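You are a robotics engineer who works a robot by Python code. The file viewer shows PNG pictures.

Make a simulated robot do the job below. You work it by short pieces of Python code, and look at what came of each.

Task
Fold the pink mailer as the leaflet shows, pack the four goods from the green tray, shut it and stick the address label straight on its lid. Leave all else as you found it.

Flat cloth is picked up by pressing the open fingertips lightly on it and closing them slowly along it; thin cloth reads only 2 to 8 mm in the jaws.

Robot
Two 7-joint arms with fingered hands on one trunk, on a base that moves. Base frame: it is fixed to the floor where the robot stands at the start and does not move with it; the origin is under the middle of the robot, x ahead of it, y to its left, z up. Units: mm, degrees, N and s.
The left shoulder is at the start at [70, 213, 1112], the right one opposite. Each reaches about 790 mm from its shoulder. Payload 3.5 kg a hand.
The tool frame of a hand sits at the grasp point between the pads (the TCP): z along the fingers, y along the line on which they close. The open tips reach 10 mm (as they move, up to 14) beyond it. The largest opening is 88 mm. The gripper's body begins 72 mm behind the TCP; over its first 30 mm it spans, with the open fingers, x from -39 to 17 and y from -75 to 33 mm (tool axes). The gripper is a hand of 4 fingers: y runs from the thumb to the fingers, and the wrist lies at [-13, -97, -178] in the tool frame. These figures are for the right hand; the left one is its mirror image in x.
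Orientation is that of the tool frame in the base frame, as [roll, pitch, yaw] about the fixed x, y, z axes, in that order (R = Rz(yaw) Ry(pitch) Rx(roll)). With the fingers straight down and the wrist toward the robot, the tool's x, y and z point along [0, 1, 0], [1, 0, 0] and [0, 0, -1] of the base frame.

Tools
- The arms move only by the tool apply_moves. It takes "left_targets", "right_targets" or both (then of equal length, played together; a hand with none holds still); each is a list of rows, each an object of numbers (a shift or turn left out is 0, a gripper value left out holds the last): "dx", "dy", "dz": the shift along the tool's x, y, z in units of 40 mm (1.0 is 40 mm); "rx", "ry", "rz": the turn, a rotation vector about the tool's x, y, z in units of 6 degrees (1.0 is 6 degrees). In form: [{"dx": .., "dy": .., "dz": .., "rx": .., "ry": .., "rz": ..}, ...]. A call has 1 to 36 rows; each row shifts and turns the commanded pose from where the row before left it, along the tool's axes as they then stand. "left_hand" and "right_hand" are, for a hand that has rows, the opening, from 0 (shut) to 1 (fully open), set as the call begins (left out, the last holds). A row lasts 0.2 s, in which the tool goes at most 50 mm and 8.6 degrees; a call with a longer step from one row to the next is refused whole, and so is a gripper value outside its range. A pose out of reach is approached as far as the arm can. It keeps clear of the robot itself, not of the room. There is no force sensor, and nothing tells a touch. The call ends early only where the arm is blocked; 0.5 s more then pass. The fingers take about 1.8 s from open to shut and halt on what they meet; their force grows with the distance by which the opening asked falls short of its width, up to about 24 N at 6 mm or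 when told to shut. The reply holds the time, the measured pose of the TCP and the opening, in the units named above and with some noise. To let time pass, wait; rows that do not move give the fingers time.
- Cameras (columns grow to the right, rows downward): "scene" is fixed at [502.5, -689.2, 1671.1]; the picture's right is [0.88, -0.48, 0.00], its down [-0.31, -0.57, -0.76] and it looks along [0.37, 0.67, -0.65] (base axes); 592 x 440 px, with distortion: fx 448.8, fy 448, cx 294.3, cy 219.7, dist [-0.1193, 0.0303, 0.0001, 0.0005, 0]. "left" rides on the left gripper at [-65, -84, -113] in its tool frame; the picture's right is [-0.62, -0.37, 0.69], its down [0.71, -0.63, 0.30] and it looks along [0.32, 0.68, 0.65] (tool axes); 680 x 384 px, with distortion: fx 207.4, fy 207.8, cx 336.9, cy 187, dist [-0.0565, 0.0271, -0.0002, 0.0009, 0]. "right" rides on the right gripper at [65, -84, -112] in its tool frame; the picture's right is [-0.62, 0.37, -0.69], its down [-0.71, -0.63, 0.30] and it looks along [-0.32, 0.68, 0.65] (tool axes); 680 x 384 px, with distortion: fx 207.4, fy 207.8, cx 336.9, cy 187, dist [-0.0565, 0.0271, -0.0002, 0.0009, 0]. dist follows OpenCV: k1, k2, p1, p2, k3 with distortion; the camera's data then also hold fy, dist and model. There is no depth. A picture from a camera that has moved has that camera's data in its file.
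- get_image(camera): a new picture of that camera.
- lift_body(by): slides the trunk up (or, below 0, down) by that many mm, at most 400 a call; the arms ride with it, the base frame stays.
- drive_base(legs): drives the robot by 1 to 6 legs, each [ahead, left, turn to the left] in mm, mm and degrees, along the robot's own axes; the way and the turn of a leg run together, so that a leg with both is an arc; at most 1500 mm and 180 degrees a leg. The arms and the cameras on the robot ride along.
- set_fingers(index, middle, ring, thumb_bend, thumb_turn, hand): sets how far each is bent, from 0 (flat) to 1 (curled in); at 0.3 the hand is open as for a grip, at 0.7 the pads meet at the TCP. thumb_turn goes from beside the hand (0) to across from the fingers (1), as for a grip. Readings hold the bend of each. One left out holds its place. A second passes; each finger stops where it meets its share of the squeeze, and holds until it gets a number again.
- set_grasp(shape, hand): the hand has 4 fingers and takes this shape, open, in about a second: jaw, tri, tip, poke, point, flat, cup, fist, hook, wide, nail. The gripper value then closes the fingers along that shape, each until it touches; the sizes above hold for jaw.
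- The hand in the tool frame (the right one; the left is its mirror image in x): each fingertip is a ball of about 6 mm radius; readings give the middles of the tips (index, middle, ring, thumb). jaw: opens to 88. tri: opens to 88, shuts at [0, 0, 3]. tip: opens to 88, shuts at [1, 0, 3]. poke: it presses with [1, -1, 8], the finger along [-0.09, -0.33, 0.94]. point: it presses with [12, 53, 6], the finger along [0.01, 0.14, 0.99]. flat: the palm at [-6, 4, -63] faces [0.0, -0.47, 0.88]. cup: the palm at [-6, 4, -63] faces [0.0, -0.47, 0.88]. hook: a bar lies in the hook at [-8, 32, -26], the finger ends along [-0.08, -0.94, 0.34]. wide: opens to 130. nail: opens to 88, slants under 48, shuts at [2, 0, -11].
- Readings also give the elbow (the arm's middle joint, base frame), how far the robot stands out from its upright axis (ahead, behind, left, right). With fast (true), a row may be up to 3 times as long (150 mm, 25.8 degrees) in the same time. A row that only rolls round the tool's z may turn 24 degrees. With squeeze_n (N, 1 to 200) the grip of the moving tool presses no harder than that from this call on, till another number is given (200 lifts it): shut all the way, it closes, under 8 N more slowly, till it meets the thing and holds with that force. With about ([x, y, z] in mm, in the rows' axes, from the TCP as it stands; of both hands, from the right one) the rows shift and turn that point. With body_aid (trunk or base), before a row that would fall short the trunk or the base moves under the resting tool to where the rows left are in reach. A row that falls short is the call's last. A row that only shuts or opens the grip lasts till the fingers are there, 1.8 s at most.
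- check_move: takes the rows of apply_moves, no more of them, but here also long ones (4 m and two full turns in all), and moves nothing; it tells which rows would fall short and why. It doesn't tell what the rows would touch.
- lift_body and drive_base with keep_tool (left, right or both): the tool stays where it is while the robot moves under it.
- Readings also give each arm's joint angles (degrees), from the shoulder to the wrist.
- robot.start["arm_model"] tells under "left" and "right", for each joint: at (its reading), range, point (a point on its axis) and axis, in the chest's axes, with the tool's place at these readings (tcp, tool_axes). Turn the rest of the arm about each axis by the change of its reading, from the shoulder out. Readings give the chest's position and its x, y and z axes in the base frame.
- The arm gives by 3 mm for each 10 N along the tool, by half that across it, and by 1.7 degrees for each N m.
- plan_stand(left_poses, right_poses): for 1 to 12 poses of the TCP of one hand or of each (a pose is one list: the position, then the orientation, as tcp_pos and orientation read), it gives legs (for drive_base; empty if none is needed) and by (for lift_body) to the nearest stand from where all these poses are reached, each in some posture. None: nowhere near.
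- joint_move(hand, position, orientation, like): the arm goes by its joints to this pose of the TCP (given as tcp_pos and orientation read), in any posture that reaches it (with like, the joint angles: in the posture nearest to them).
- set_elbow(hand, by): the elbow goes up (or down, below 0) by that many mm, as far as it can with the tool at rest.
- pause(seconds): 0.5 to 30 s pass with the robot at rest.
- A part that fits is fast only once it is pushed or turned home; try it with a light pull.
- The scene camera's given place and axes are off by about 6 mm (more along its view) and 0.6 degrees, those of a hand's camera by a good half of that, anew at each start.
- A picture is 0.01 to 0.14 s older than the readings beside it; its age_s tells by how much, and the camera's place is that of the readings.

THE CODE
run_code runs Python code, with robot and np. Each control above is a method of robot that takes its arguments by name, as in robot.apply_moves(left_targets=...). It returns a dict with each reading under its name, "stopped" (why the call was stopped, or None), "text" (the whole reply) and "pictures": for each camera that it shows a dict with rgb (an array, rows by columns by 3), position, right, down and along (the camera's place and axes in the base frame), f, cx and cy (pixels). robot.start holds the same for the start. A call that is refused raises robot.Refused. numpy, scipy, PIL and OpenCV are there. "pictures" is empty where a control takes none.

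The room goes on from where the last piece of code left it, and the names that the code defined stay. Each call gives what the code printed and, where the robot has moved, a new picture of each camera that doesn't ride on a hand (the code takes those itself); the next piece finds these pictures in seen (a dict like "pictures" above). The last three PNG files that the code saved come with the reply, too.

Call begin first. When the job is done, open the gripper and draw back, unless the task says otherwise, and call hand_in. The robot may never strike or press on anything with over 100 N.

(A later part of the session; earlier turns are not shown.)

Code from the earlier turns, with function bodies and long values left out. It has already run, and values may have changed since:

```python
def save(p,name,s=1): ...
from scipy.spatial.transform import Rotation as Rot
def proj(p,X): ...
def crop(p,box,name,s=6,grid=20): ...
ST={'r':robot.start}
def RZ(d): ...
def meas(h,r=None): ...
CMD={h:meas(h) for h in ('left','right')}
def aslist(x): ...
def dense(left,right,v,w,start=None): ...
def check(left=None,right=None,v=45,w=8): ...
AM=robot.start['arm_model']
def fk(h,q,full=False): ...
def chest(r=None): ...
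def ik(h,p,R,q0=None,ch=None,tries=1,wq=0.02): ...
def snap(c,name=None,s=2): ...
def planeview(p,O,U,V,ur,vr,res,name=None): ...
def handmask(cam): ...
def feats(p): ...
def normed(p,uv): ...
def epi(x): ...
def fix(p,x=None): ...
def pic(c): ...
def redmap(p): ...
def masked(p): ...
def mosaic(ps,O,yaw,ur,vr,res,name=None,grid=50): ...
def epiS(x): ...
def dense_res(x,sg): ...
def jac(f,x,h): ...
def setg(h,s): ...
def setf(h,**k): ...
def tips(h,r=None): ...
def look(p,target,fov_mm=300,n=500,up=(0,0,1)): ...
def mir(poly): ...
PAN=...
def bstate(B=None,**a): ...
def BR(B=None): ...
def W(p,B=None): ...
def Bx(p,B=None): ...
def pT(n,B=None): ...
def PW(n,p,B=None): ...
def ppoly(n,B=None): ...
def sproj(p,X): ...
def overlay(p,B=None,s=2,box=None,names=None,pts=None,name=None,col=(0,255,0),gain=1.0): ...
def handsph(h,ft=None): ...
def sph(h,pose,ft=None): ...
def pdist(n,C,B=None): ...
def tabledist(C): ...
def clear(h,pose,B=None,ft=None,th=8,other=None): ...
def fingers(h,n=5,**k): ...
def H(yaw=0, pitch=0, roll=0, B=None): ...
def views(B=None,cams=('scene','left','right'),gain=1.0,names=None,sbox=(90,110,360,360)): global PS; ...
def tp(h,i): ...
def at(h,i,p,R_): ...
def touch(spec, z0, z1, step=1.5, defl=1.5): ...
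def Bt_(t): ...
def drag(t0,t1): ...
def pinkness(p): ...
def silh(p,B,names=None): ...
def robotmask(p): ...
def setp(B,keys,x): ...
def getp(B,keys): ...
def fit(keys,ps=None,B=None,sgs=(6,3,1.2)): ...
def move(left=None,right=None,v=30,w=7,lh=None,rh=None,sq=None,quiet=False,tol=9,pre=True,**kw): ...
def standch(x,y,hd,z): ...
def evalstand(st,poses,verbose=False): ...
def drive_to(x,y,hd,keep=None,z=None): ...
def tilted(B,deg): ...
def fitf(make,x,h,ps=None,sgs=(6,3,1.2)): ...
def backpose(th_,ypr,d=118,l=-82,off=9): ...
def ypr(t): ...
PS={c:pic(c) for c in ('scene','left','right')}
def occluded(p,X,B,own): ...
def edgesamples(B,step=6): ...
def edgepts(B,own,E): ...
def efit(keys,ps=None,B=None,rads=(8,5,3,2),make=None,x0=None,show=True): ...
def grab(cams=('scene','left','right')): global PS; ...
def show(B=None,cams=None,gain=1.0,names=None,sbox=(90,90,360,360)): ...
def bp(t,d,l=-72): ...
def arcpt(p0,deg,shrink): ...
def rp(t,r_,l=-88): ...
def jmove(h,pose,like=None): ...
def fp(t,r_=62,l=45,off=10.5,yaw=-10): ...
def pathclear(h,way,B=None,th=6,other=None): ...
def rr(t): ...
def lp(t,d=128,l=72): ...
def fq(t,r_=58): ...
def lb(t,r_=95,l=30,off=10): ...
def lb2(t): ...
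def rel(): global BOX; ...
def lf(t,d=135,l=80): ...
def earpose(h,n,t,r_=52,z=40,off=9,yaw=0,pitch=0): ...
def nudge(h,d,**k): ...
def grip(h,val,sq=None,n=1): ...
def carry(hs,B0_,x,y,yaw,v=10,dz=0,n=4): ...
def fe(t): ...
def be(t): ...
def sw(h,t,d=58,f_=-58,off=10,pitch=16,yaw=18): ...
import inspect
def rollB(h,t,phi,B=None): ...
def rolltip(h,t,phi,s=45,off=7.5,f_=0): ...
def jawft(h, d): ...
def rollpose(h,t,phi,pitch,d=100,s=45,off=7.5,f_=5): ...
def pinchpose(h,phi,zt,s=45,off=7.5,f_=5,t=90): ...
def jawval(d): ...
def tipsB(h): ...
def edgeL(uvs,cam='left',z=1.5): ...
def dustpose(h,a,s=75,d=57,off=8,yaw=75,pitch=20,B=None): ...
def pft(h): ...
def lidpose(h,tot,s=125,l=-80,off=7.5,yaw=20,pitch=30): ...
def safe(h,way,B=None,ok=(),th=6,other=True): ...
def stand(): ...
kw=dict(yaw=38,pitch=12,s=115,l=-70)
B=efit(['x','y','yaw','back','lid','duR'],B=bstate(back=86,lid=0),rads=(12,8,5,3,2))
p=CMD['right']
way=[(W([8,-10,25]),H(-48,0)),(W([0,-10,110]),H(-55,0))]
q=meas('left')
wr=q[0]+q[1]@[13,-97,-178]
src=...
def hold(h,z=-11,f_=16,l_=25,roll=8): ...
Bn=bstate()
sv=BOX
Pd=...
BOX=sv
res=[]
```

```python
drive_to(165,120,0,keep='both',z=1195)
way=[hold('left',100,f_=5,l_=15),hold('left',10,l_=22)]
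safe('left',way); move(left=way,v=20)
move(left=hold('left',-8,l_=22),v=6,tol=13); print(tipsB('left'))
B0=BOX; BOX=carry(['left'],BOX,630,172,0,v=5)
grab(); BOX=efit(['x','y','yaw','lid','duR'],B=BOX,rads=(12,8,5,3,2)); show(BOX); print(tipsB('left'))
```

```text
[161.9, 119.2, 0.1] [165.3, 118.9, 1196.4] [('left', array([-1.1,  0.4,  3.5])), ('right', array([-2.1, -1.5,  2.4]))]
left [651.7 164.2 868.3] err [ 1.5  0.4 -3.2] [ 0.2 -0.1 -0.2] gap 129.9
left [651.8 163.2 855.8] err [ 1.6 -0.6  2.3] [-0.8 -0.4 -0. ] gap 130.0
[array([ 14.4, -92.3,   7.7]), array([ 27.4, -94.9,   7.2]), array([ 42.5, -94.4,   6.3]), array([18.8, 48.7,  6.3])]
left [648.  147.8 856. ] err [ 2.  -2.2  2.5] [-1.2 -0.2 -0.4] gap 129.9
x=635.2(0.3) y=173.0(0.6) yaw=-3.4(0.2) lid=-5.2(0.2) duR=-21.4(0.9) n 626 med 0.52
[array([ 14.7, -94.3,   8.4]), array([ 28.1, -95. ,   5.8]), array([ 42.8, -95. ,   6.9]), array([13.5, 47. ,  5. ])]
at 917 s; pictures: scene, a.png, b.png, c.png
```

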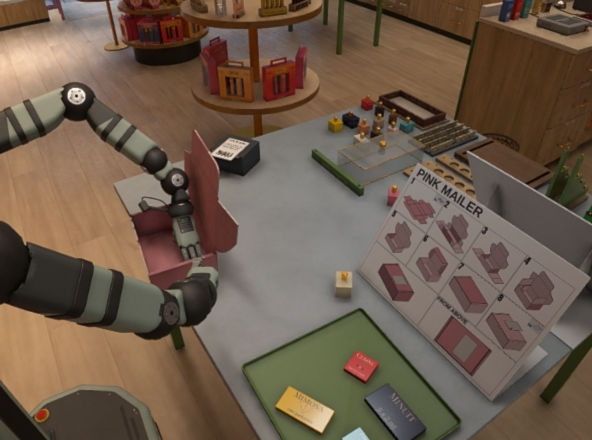

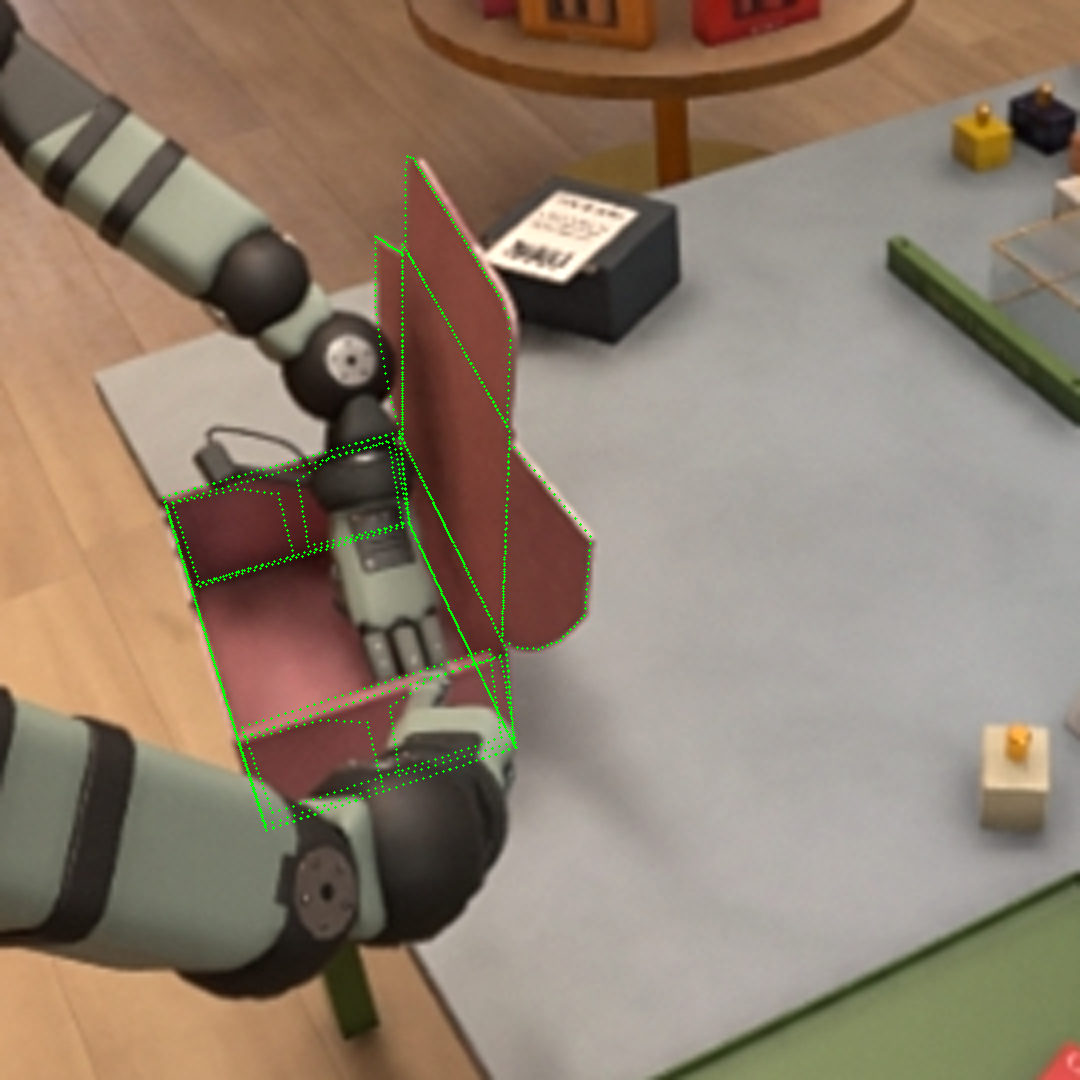

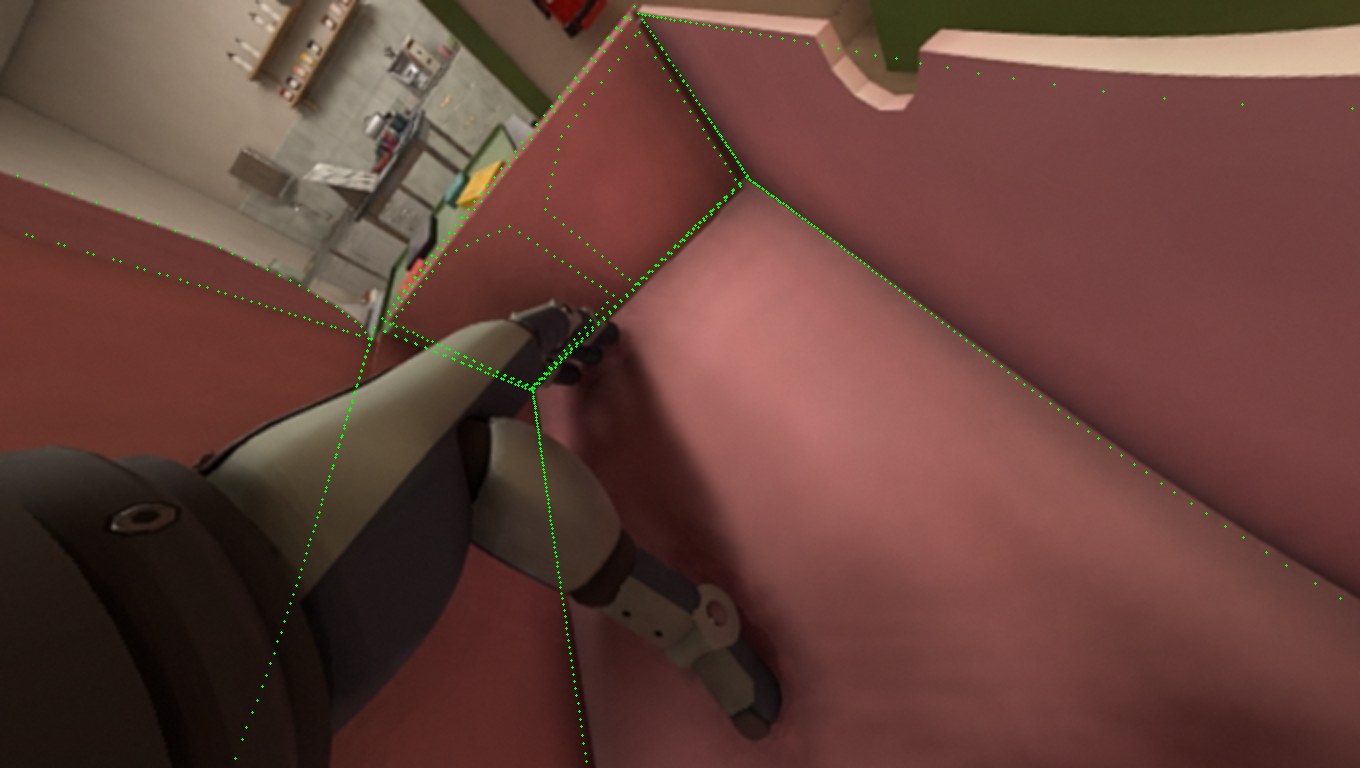

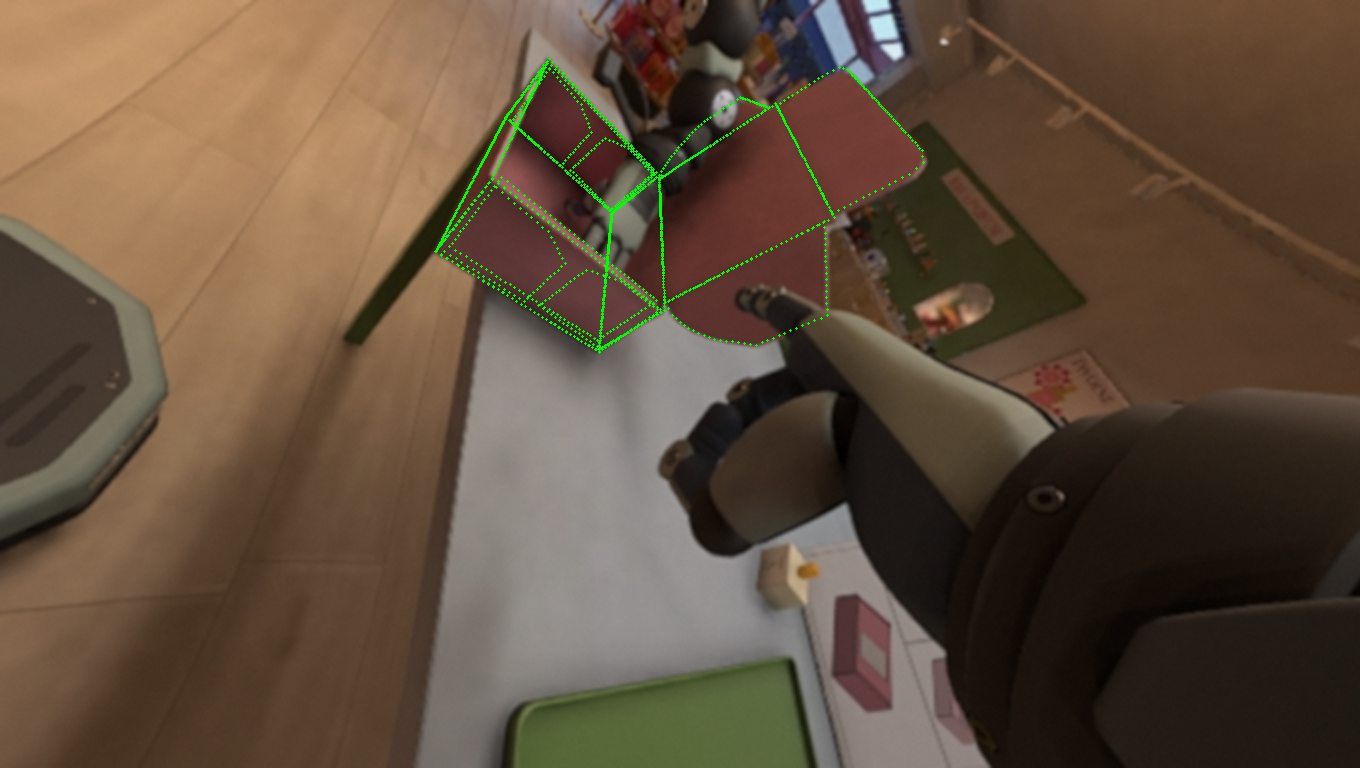

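```python
move(left=[hold('left',6,f_=15,l_=24),hold('left',6,f_=17,l_=28),hold('left',-12,f_=17,l_=28)],v=7,tol=13); print(tipsB('left'))
dk=dict(s=60,d=52,pitch=12)
p0=dustpose('right',-42,yaw=95,**dk)
way=[(p0[0]+RZ(BOX['yaw'])@[-40,-70,10],H(85,12)),(p0[0]+RZ(BOX['yaw'])@[8,-45,0],p0[1]),p0]
print(pathclear('right',way))
safe('right',way,th=2)
move(right=way,v=20)
move(right=[dustpose('right',a,yaw=y,**dk) for a,y in [(-25,94),(-10,92),(5,90),(20,86),(35,82),(50,78)]],v=7,w=3)
grab(); B=efit(['x','y','yaw','lid','duR'],B=bstate(duR=42,lid=-3,back=88),rads=(8,5,3,2)); show(B)
```

```text
left [653.7 143.4 855.3] err [ 3.1 -0.6  5.8] [-1.  -0.4 -0.1] gap 130.0
[array([ 16.8, -98.3,   7.4]), array([  29.3, -100.8,    6. ]), array([ 44.2, -99.7,   7.5]), array([20.8, 43. ,  7.1])]
{'duR': ('index1', 3.0, 0.9565217391304348)}
right [769.1 -48.5 959.5] err [ 0.8 -0.6 -1.3] [-0.3 -0.  -0.1] gap 69.0
right [672.5 -50.  971.4] err [ 0.6 -0.3 -0.7] [ 0.1  0.1 -0.3] gap 69.1
x=636.5(0.2) y=172.1(0.6) yaw=-3.5(0.1) lid=-4.9(0.2) duR=50.8(0.7) n 520 med 0.5
at 927 s; pictures: scene, a.png, b.png, c.png
```

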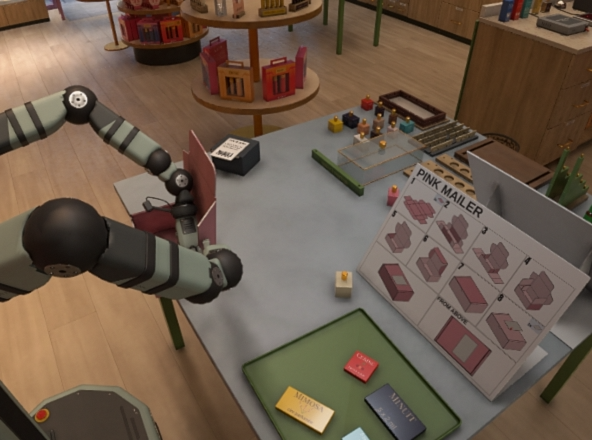

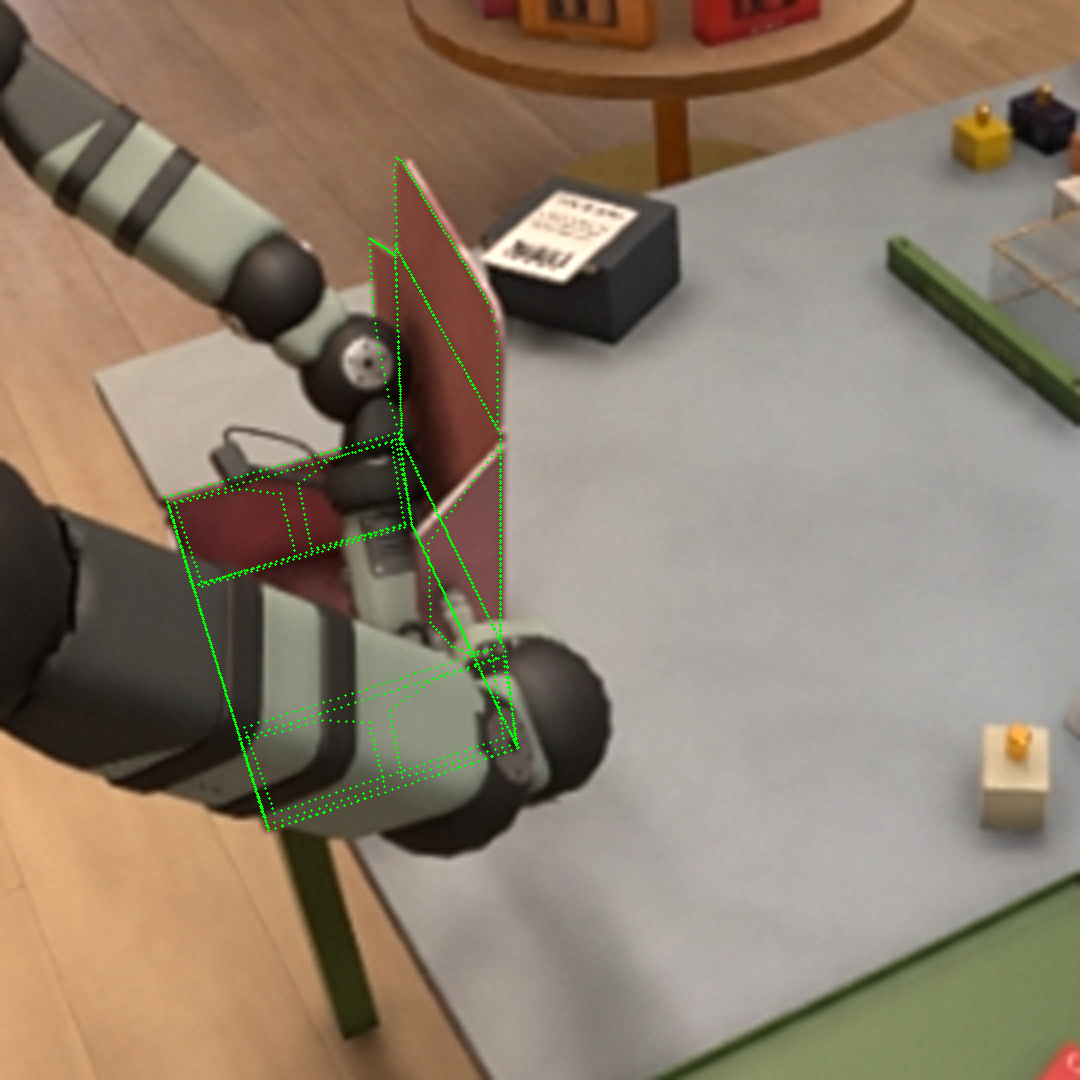

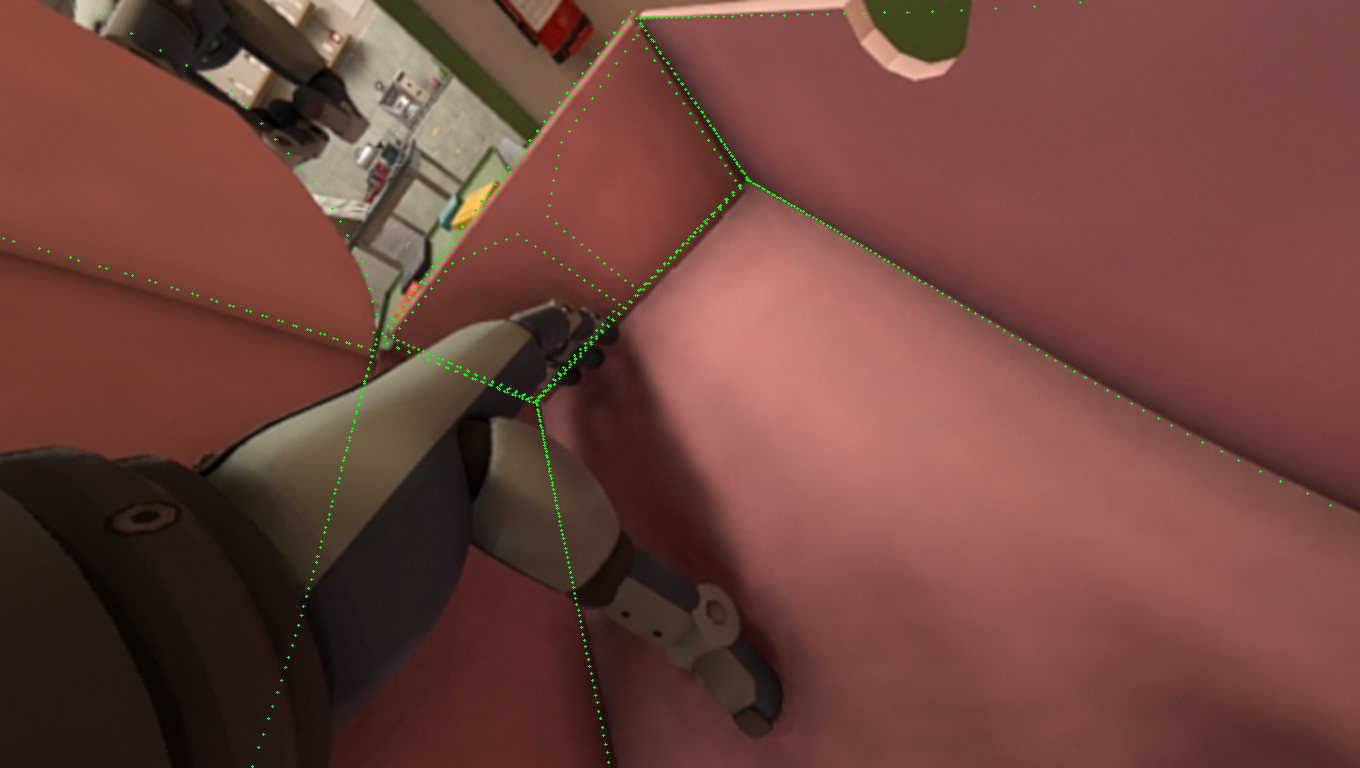

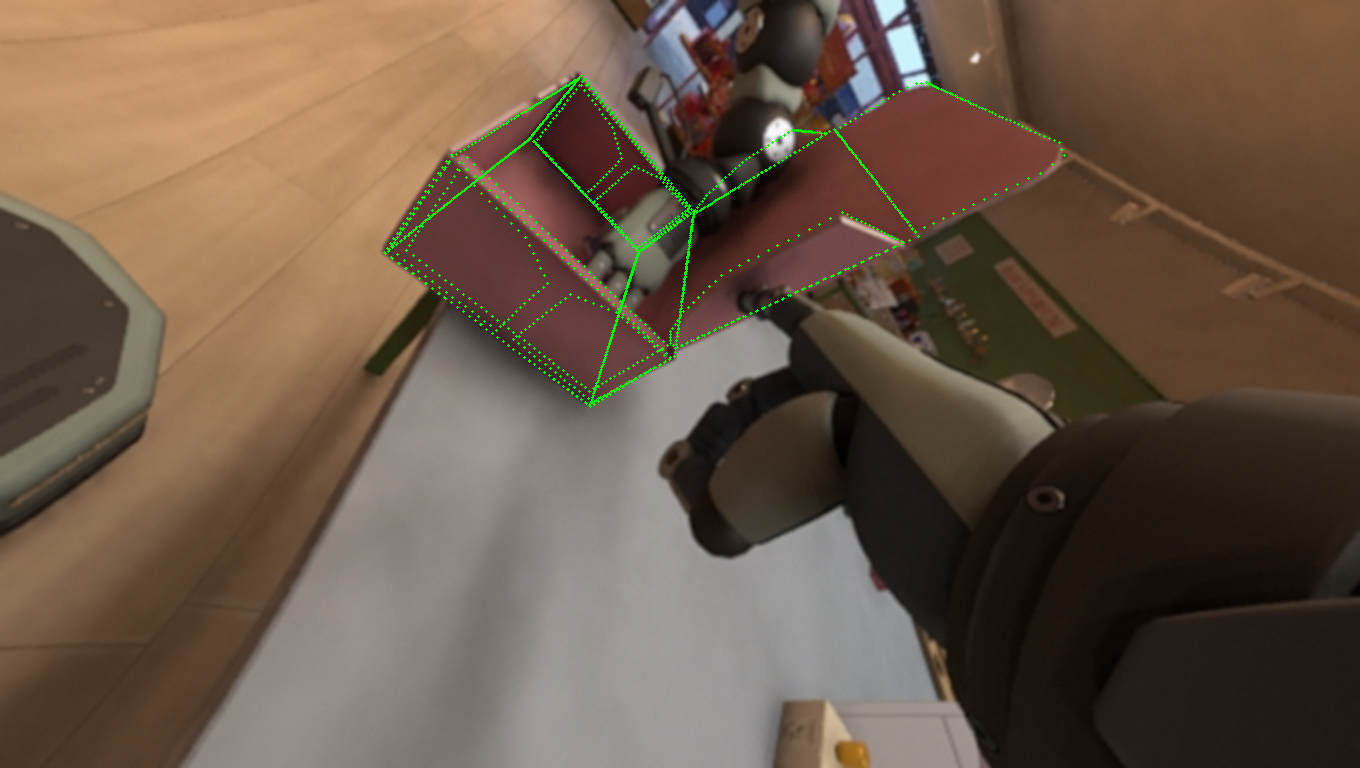

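```python
BOX=bstate(B,duR=52)
way=[dustpose('right',a,yaw=y,**dk) for a,y in [(65,74),(80,70),(92,66),(103,63),(113,60)]]
print(pathclear('right',way,bstate(duR=125),other=(CMD['left'],None)))
safe('right',way,bstate(duR=125),ok=('duR',))
move(right=way,v=6,w=3)
grab(); B=efit(['x','y','yaw','lid','duR'],B=bstate(duR=110),rads=(8,5,3,2)); overlay(PS['right'],B,s=2,name='c.png')
move(right=[dustpose('right',a,yaw=y,**dk) for a,y in [(100,63),(85,66),(65,66)]],v=9,w=3)
grab(); B=efit(['x','y','yaw','lid','duR'],B=bstate(duR=88),rads=(8,5,3,2)); show(B,cams=['scene','right'])
```

```text
{}
right [634.    9.3 972. ] err [-0.1 -0.7 -1.4] [ 0.1 -0.2  0.1] gap 66.0
x=636.6(0.2) y=173.3(0.4) yaw=-3.5(0.1) lid=-10.3(0.3) duR=115.1(1.0) n 500 med 0.47
right [646.3 -34.6 971.9] err [ 0.6  1.  -0.6] [ 0.  -0.1 -0.1] gap 70.8
x=636.6(0.2) y=173.4(0.6) yaw=-3.5(0.1) lid=-6.7(0.2) duR=77.5(0.9) n 532 med 0.52
at 934 s; pictures: scene, c.png, a.png, b.png
```

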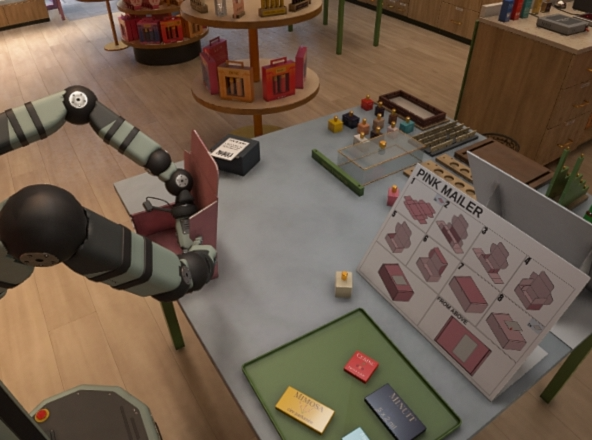

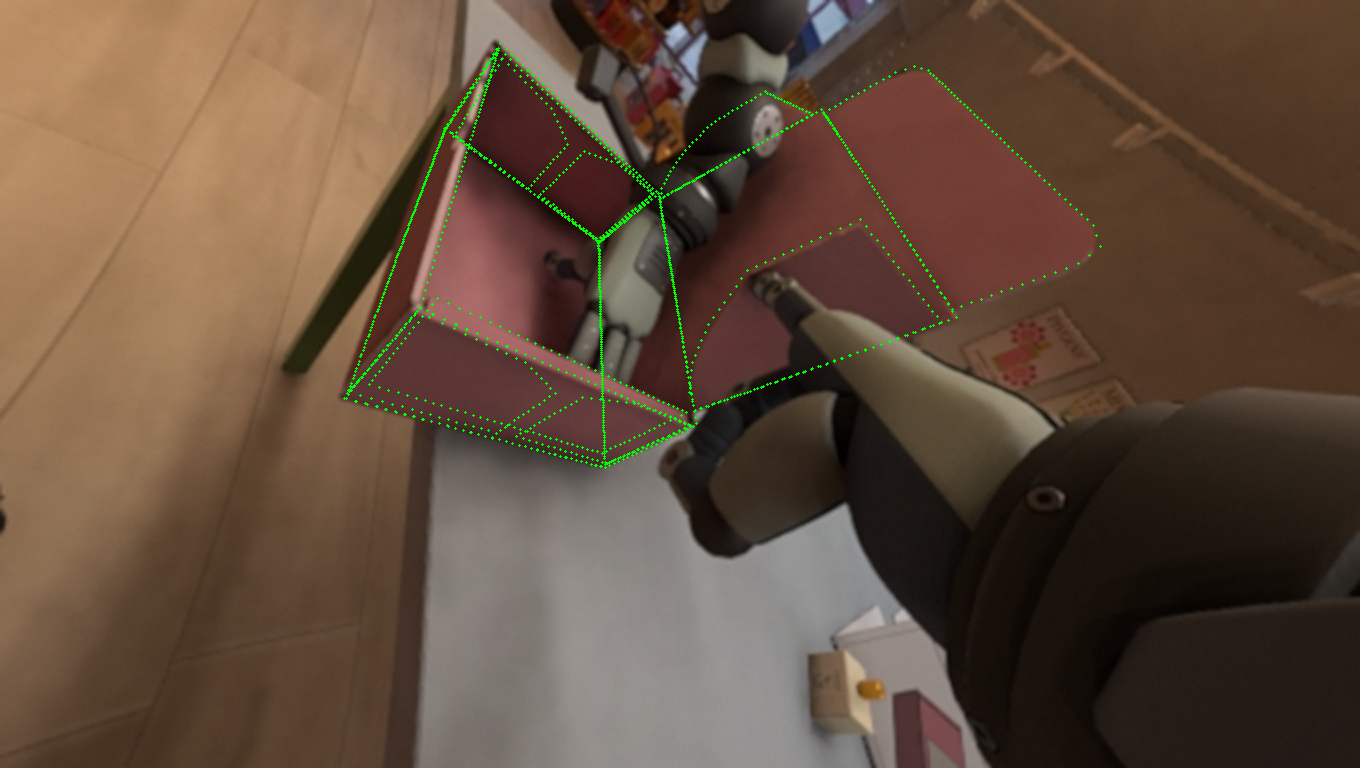

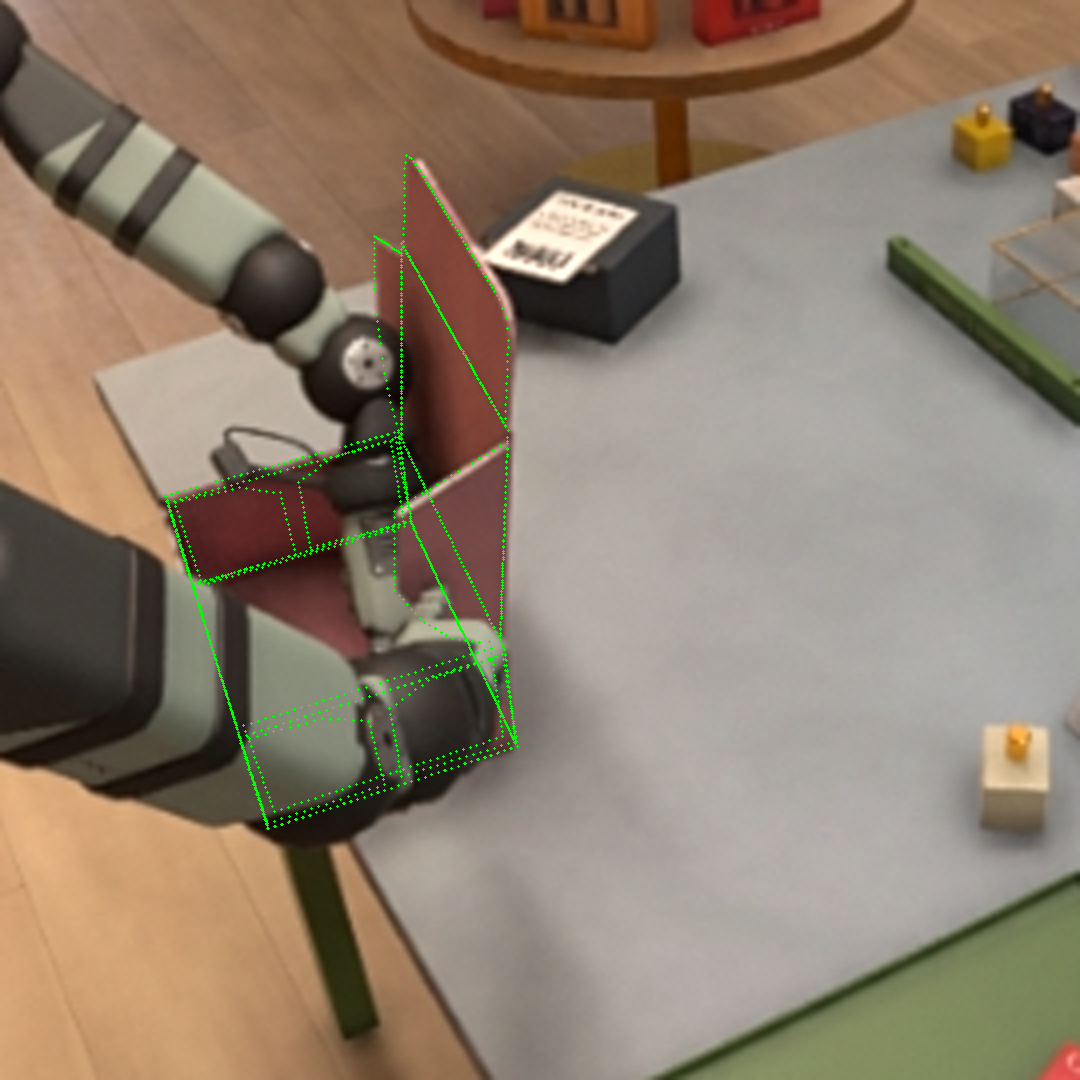

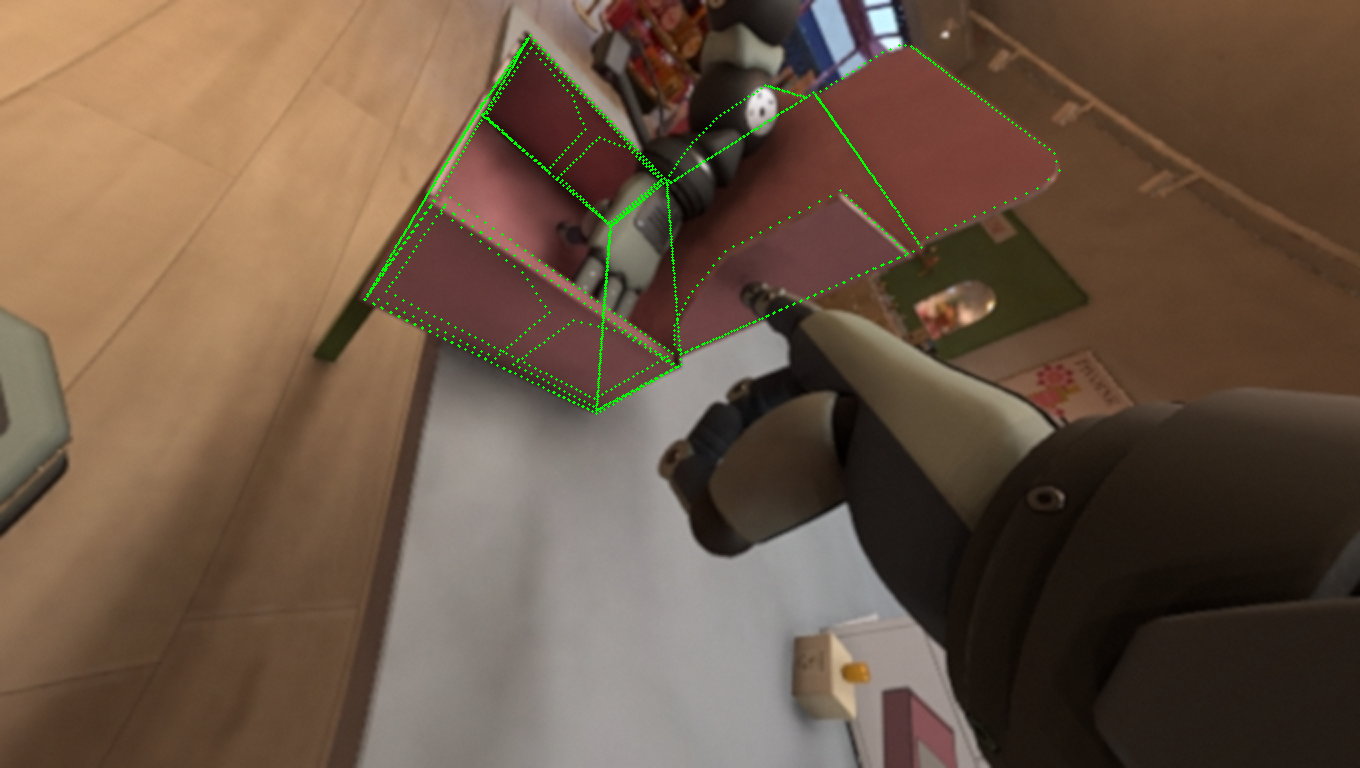

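```python
BOX=bstate(B)
def dp(h,a,y,lid=None,d=45,s=58):
    return dustpose(h,a,s=s,d=d,pitch=12,yaw=y,B=bstate(lid=lid) if lid is not None else None)
way=[dp('right',68,62),dp('right',85,58),dp('right',100,54,-8),dp('right',113,50,-10),dp('right',125,46,-13)]
print(pathclear('right',way,bstate(duR=135,lid=-13),other=(CMD['left'],None)))
safe('right',way,bstate(duR=135,lid=-13),ok=('duR',))
move(right=way,v=6,w=3)
grab(); B=efit(['x','y','yaw','lid','duR'],B=bstate(duR=122,lid=-13),rads=(8,5,3,2)); overlay(PS['left'],B,s=2,name='c.png')
move(right=[dp('right',110,50,-10),dp('right',90,56),dp('right',66,60)],v=9,w=3)
grab(); B=efit(['x','y','yaw','lid','duR'],B=bstate(duR=88),rads=(8,5,3,2)); show(B,cams=['scene','right'])
```

```text
{'duR': ('index', 5.4, 0.8888888888888888)}
right [637.6  27.4 975.1] err [-0.7  1.   0.7] [ 0.3 -0.2  0.4] gap 64.4
x=634.7(0.3) y=171.7(0.4) yaw=-3.3(0.1) lid=-13.4(0.3) duR=133.5(1.0) n 536 med 0.51
right [646.  -27.7 970.1] err [-0.7  0.3 -0.6] [ 0.1 -0.2  0.4] gap 69.8
x=635.5(0.4) y=172.0(0.5) yaw=-4.0(0.2) lid=-7.3(0.2) duR=88.2(1.0) n 518 med 0.67
at 940 s; pictures: scene, c.png, a.png, b.png
```

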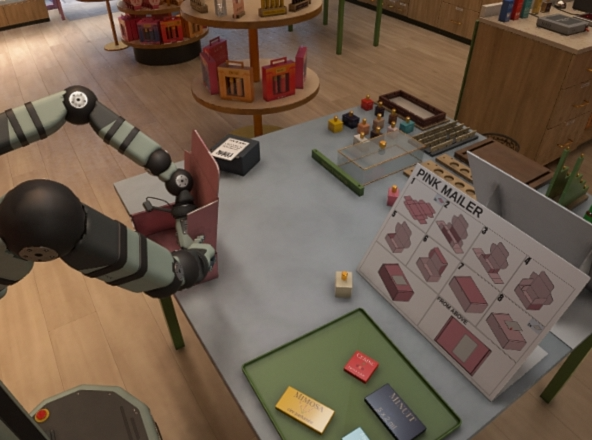

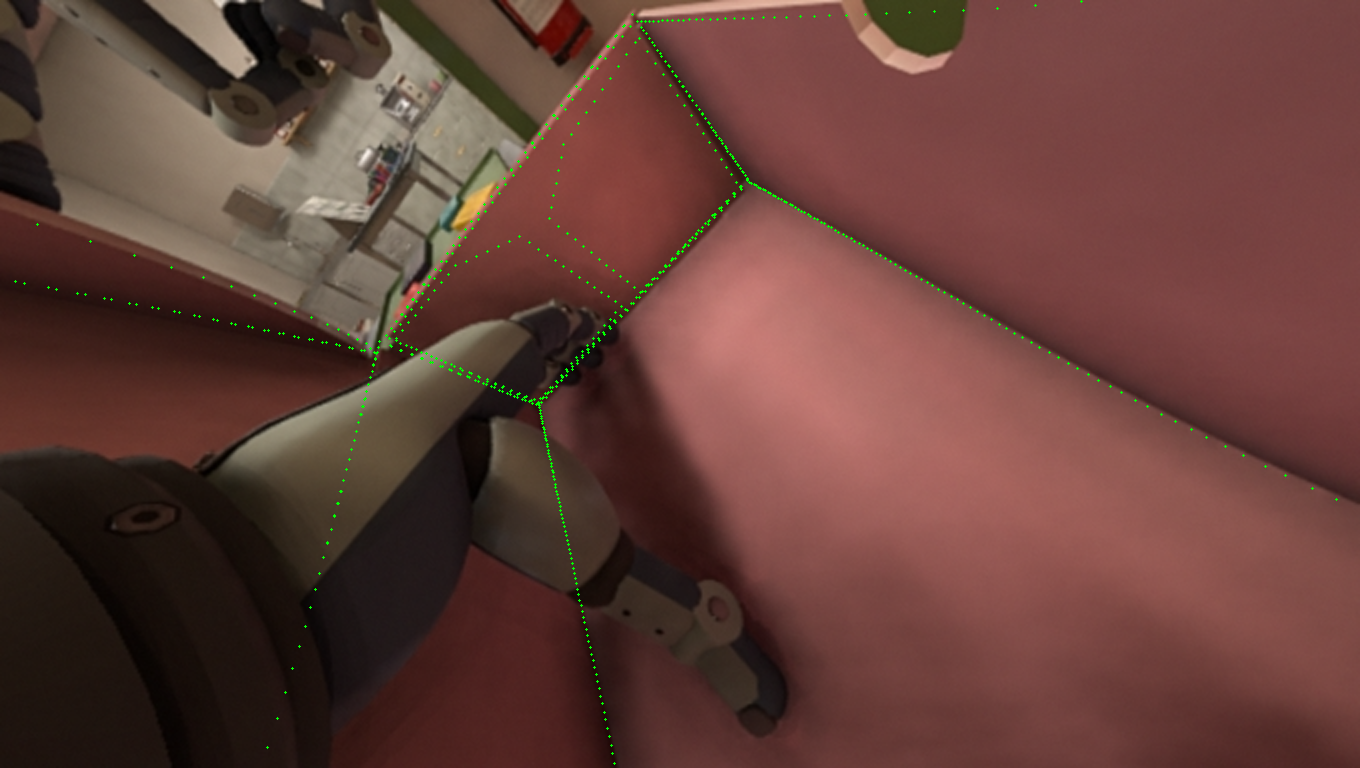

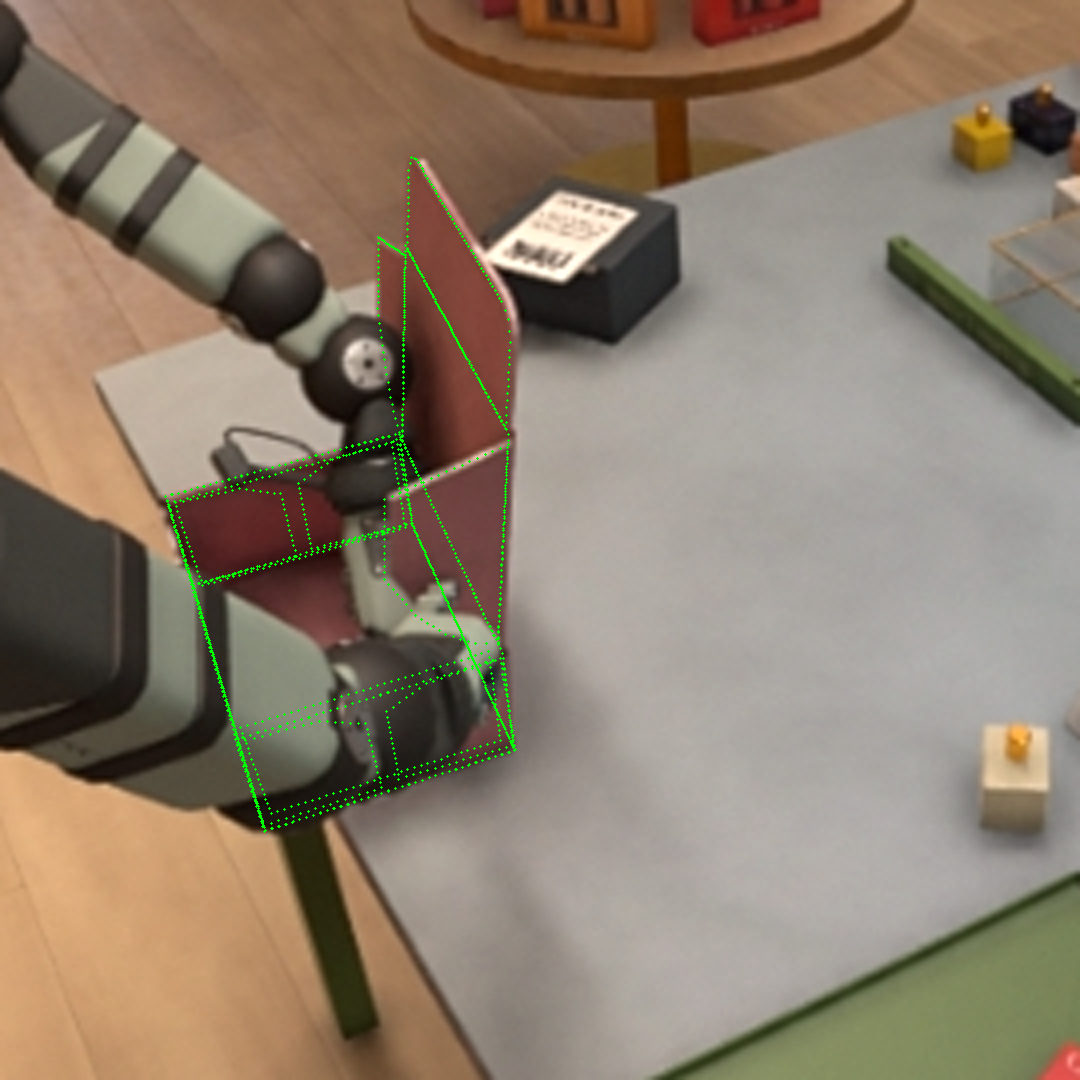

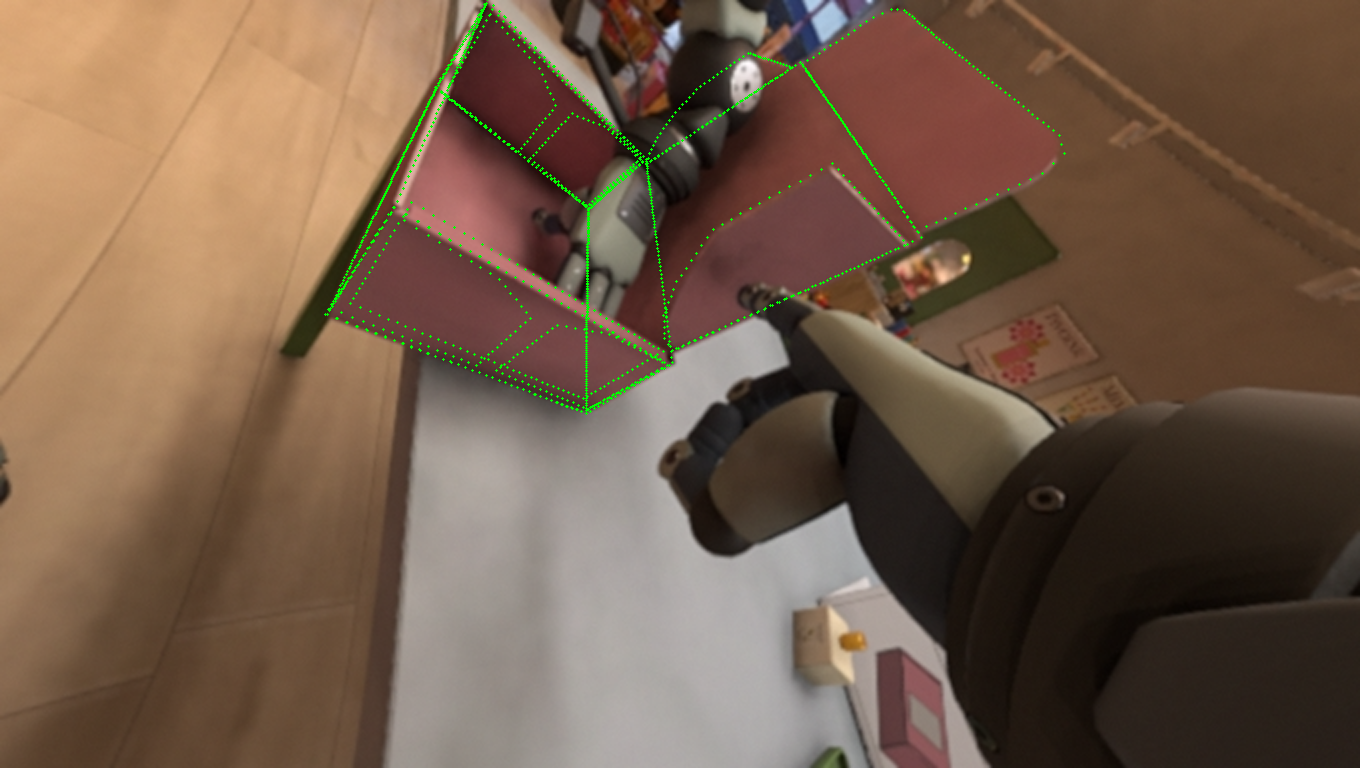

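```python
BOX=bstate(B); BOX['O']=np.array([636,172.5,861.5]); BOX['yaw']=-3.6
way=[(W([-20,-250,130]),H(70,5))]
safe('right',way); move(right=way,v=25)
way=[hold('left',8,f_=14,l_=24),hold('left',15,f_=-8,l_=5),hold('left',105,f_=-15,l_=0,roll=0),(W([-30,150,150]),H(-65,5))]
print(pathclear('left',way)); safe('left',way,ok=('base','table','lid','siR','beR','back'))
move(left=way,v=18,tol=13)
setg('right','wide'); grip('right',0.85)
print(AM['left'].keys())
Pd=[('left',dustpose('left',a,s=58,d=50,yaw=y,pitch=12)) for a,y in [(-20,92),(60,72),(125,46)]]+[('right',hold('right',l_=38))]
res=[]
for x in (140,180):
  for y in (200,250,300):
    for z in (1150,1210):
        res.append((round(evalstand((x,y,0,z),Pd)),x,y,0,z))
print(sorted(res)[::-1][:8])
```

```text
right [601.7 -74.9 990.6] err [ 1.4  0.9 -0.9] [ 0.  -0.2  0.1] gap 69.9
{'base': ('middle', -2.9, 0.0), 'lid': ('wrist', 4.8, 0.0), 'table': ('middle', -1.1, 0.0)}
left [ 616.1  325.1 1009.1] err [ 0.6  1.  -2.4] [ 0.   0.4 -0. ] gap 129.9
right gap 109.2 [[5.5, 60.6, -4.3], [-8.4, 61.3, -2.4], [-22.8, 62.0, -7.2], [0.0, -60.6, -4.1]]
dict_keys(['at', 'range', 'point', 'axis', 'slides', 'tcp', 'tool_axes'])
[(23, 180, 300, 0, 1210), (21, 180, 300, 0, 1150), (21, 180, 250, 0, 1210), (21, 180, 200, 0, 1210), (19, 180, 250, 0, 1150), (18, 180, 200, 0, 1150), (-1, 140, 300, 0, 1150), (-4, 140, 300, 0, 1210)]
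at 949 s; pictures: scene
```

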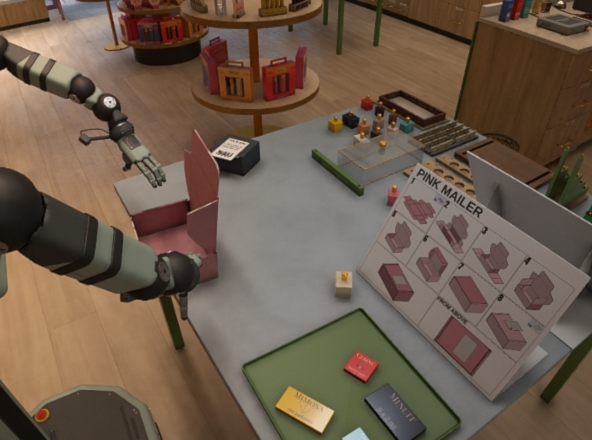

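```python
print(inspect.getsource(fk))
def fkpts(h,q,ch=None):
    A=AM[h]; c,C=ch or chest(); R_=np.eye(3); t=np.zeros(3); out=[]
    for i in range(7):
        pt=np.array(A['point'][i],float); out.append(c+C@(R_@pt+t))
        r=Rot.from_rotvec(np.array(A['axis'][i],float)*np.radians(q[i]-A['at'][i])).as_matrix()
        t=R_@(pt-r@pt)+t; R_=R_@r
    return np.array(out)
def armclear(h,pose,B=None,q0=None,th=20):
    q,e=ik(h,*pose,q0); P=fkpts(h,q); C=np.vstack([np.linspace(P[6],P[5],6),np.linspace(P[5],P[3],20)]); r=np.r_[np.full(6,36.),np.linspace(37,50,20)]
    return {n:(int((pdist(n,C,B)-r).argmin()),round(float((pdist(n,C,B)-r).min()),1)) for n in PAN if (pdist(n,C,B)-r).min()<th}
print(fkpts('right',ST['r']['right_joint angles']).round(), ST['r']['right_elbow'], meas('right')[0]+meas('right')[1]@[-13,-97,-178])
way=[(W([-50,-100,140]),H(75,0)),(W([-25,10,115]),H(85,0))]
safe('right',way); move(right=way,v=25)
drive_to(185,275,0,keep='both',z=1200)
setg('left','poke'); fingers('left',index=0.0); il=tp('left',0)
grab(); BOX=efit(['x','y','yaw','lid','duR','duL'],B=BOX); show(BOX)
for p in [hold('right',100,f_=-10,l_=25,roll=0),hold('right',20,f_=5,l_=34,roll=4),hold('right',3,f_=17,l_=38)]:
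    print(clear('right',p),armclear('right',p))
```

```text
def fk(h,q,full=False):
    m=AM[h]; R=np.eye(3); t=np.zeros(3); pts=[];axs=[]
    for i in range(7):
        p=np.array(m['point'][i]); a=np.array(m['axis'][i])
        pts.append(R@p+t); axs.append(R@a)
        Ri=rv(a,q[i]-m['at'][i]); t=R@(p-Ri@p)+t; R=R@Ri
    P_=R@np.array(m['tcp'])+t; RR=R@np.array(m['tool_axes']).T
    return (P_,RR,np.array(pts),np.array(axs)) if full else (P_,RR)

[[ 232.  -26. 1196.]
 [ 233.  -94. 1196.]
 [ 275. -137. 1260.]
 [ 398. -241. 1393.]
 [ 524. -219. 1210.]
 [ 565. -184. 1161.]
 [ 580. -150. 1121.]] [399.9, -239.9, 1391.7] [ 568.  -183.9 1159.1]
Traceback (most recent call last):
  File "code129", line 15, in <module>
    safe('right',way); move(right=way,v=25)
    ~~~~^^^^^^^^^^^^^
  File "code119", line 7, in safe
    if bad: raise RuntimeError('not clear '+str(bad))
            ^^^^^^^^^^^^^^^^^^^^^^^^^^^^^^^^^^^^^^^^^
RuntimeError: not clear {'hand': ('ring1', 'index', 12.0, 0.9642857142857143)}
at 949 s; pictures: none, as the robot has not moved
```

```python
def armclear(h,pose,B=None,q0=None,th=20):
    q,e=ik(h,*pose,q0); P=fkpts(h,q); C=np.vstack([np.linspace(P[5],P[4],6),np.linspace(P[4],P[3],20)]); r=np.r_[np.full(6,36.),np.linspace(37,50,20)]
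    return {n:(int((pdist(n,C,B)-r).argmin()),round(float((pdist(n,C,B)-r).min()),1)) for n in PAN if (pdist(n,C,B)-r).min()<th}
way=[(W([-10,270,140]),H(-72,10))]; safe('left',way); move(left=way,v=25)
way=[(W([-50,-100,140]),H(75,0)),(W([-25,10,115]),H(85,0))]
safe('right',way); move(right=way,v=25)
drive_to(185,275,0,keep='both',z=1200)
setg('left','poke'); fingers('left',index=0.0); il=tp('left',0)
grab(); BOX=efit(['x','y','yaw','lid','duR','duL'],B=BOX); show(BOX)
for p in [hold('right',100,f_=-10,l_=25,roll=0),hold('right',20,f_=5,l_=34,roll=4),hold('right',3,f_=17,l_=38)]:
    print(clear('right',p),armclear('right',p))
```

```text
left [ 642.7  442.8 1000.1] err [-0.3  0.2 -1.4] [ 0.1 -0.1  0. ] gap 129.9
right [611.7 184.9 976.5] err [0.  0.8 0. ] [-0.3  0.1  0.2] gap 109.2
 [179.8, 276.1, 0.4] [186.1, 276.1, 1195.0] [('left', array([ 0.1, -1. , -1.3])), ('right', array([-1.2,  0.6, -0.8]))]
left [0.04, 0.93, 0.95, 1.0, 1.0] [[-9.2, 76.1, -15.9], [7.7, -2.6, -40.0], [20.0, -5.9, -47.5], [-5.7, -2.4, -34.0]]
x=636.3(0.3) y=173.9(0.4) yaw=-3.3(0.2) lid=-7.1(0.3) duR=93.5(3.3) duL=-2.3(1.9) n 784 med 0.49
{} {}
{'siL': ('ring', 7.4), 'duR': ('wrist', 4.9)} {'duR': (2, -8.4)}
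{'base': ('middle', -1.8), 'lid': ('wrist', 4.3), 'siL': ('ring', 3.4), 'table': ('middle', 0.0)} {'lid': (0, 4.7), 'duR': (4, -22.6)}
at 966 s; pictures: scene, a.png, b.png, c.png
```

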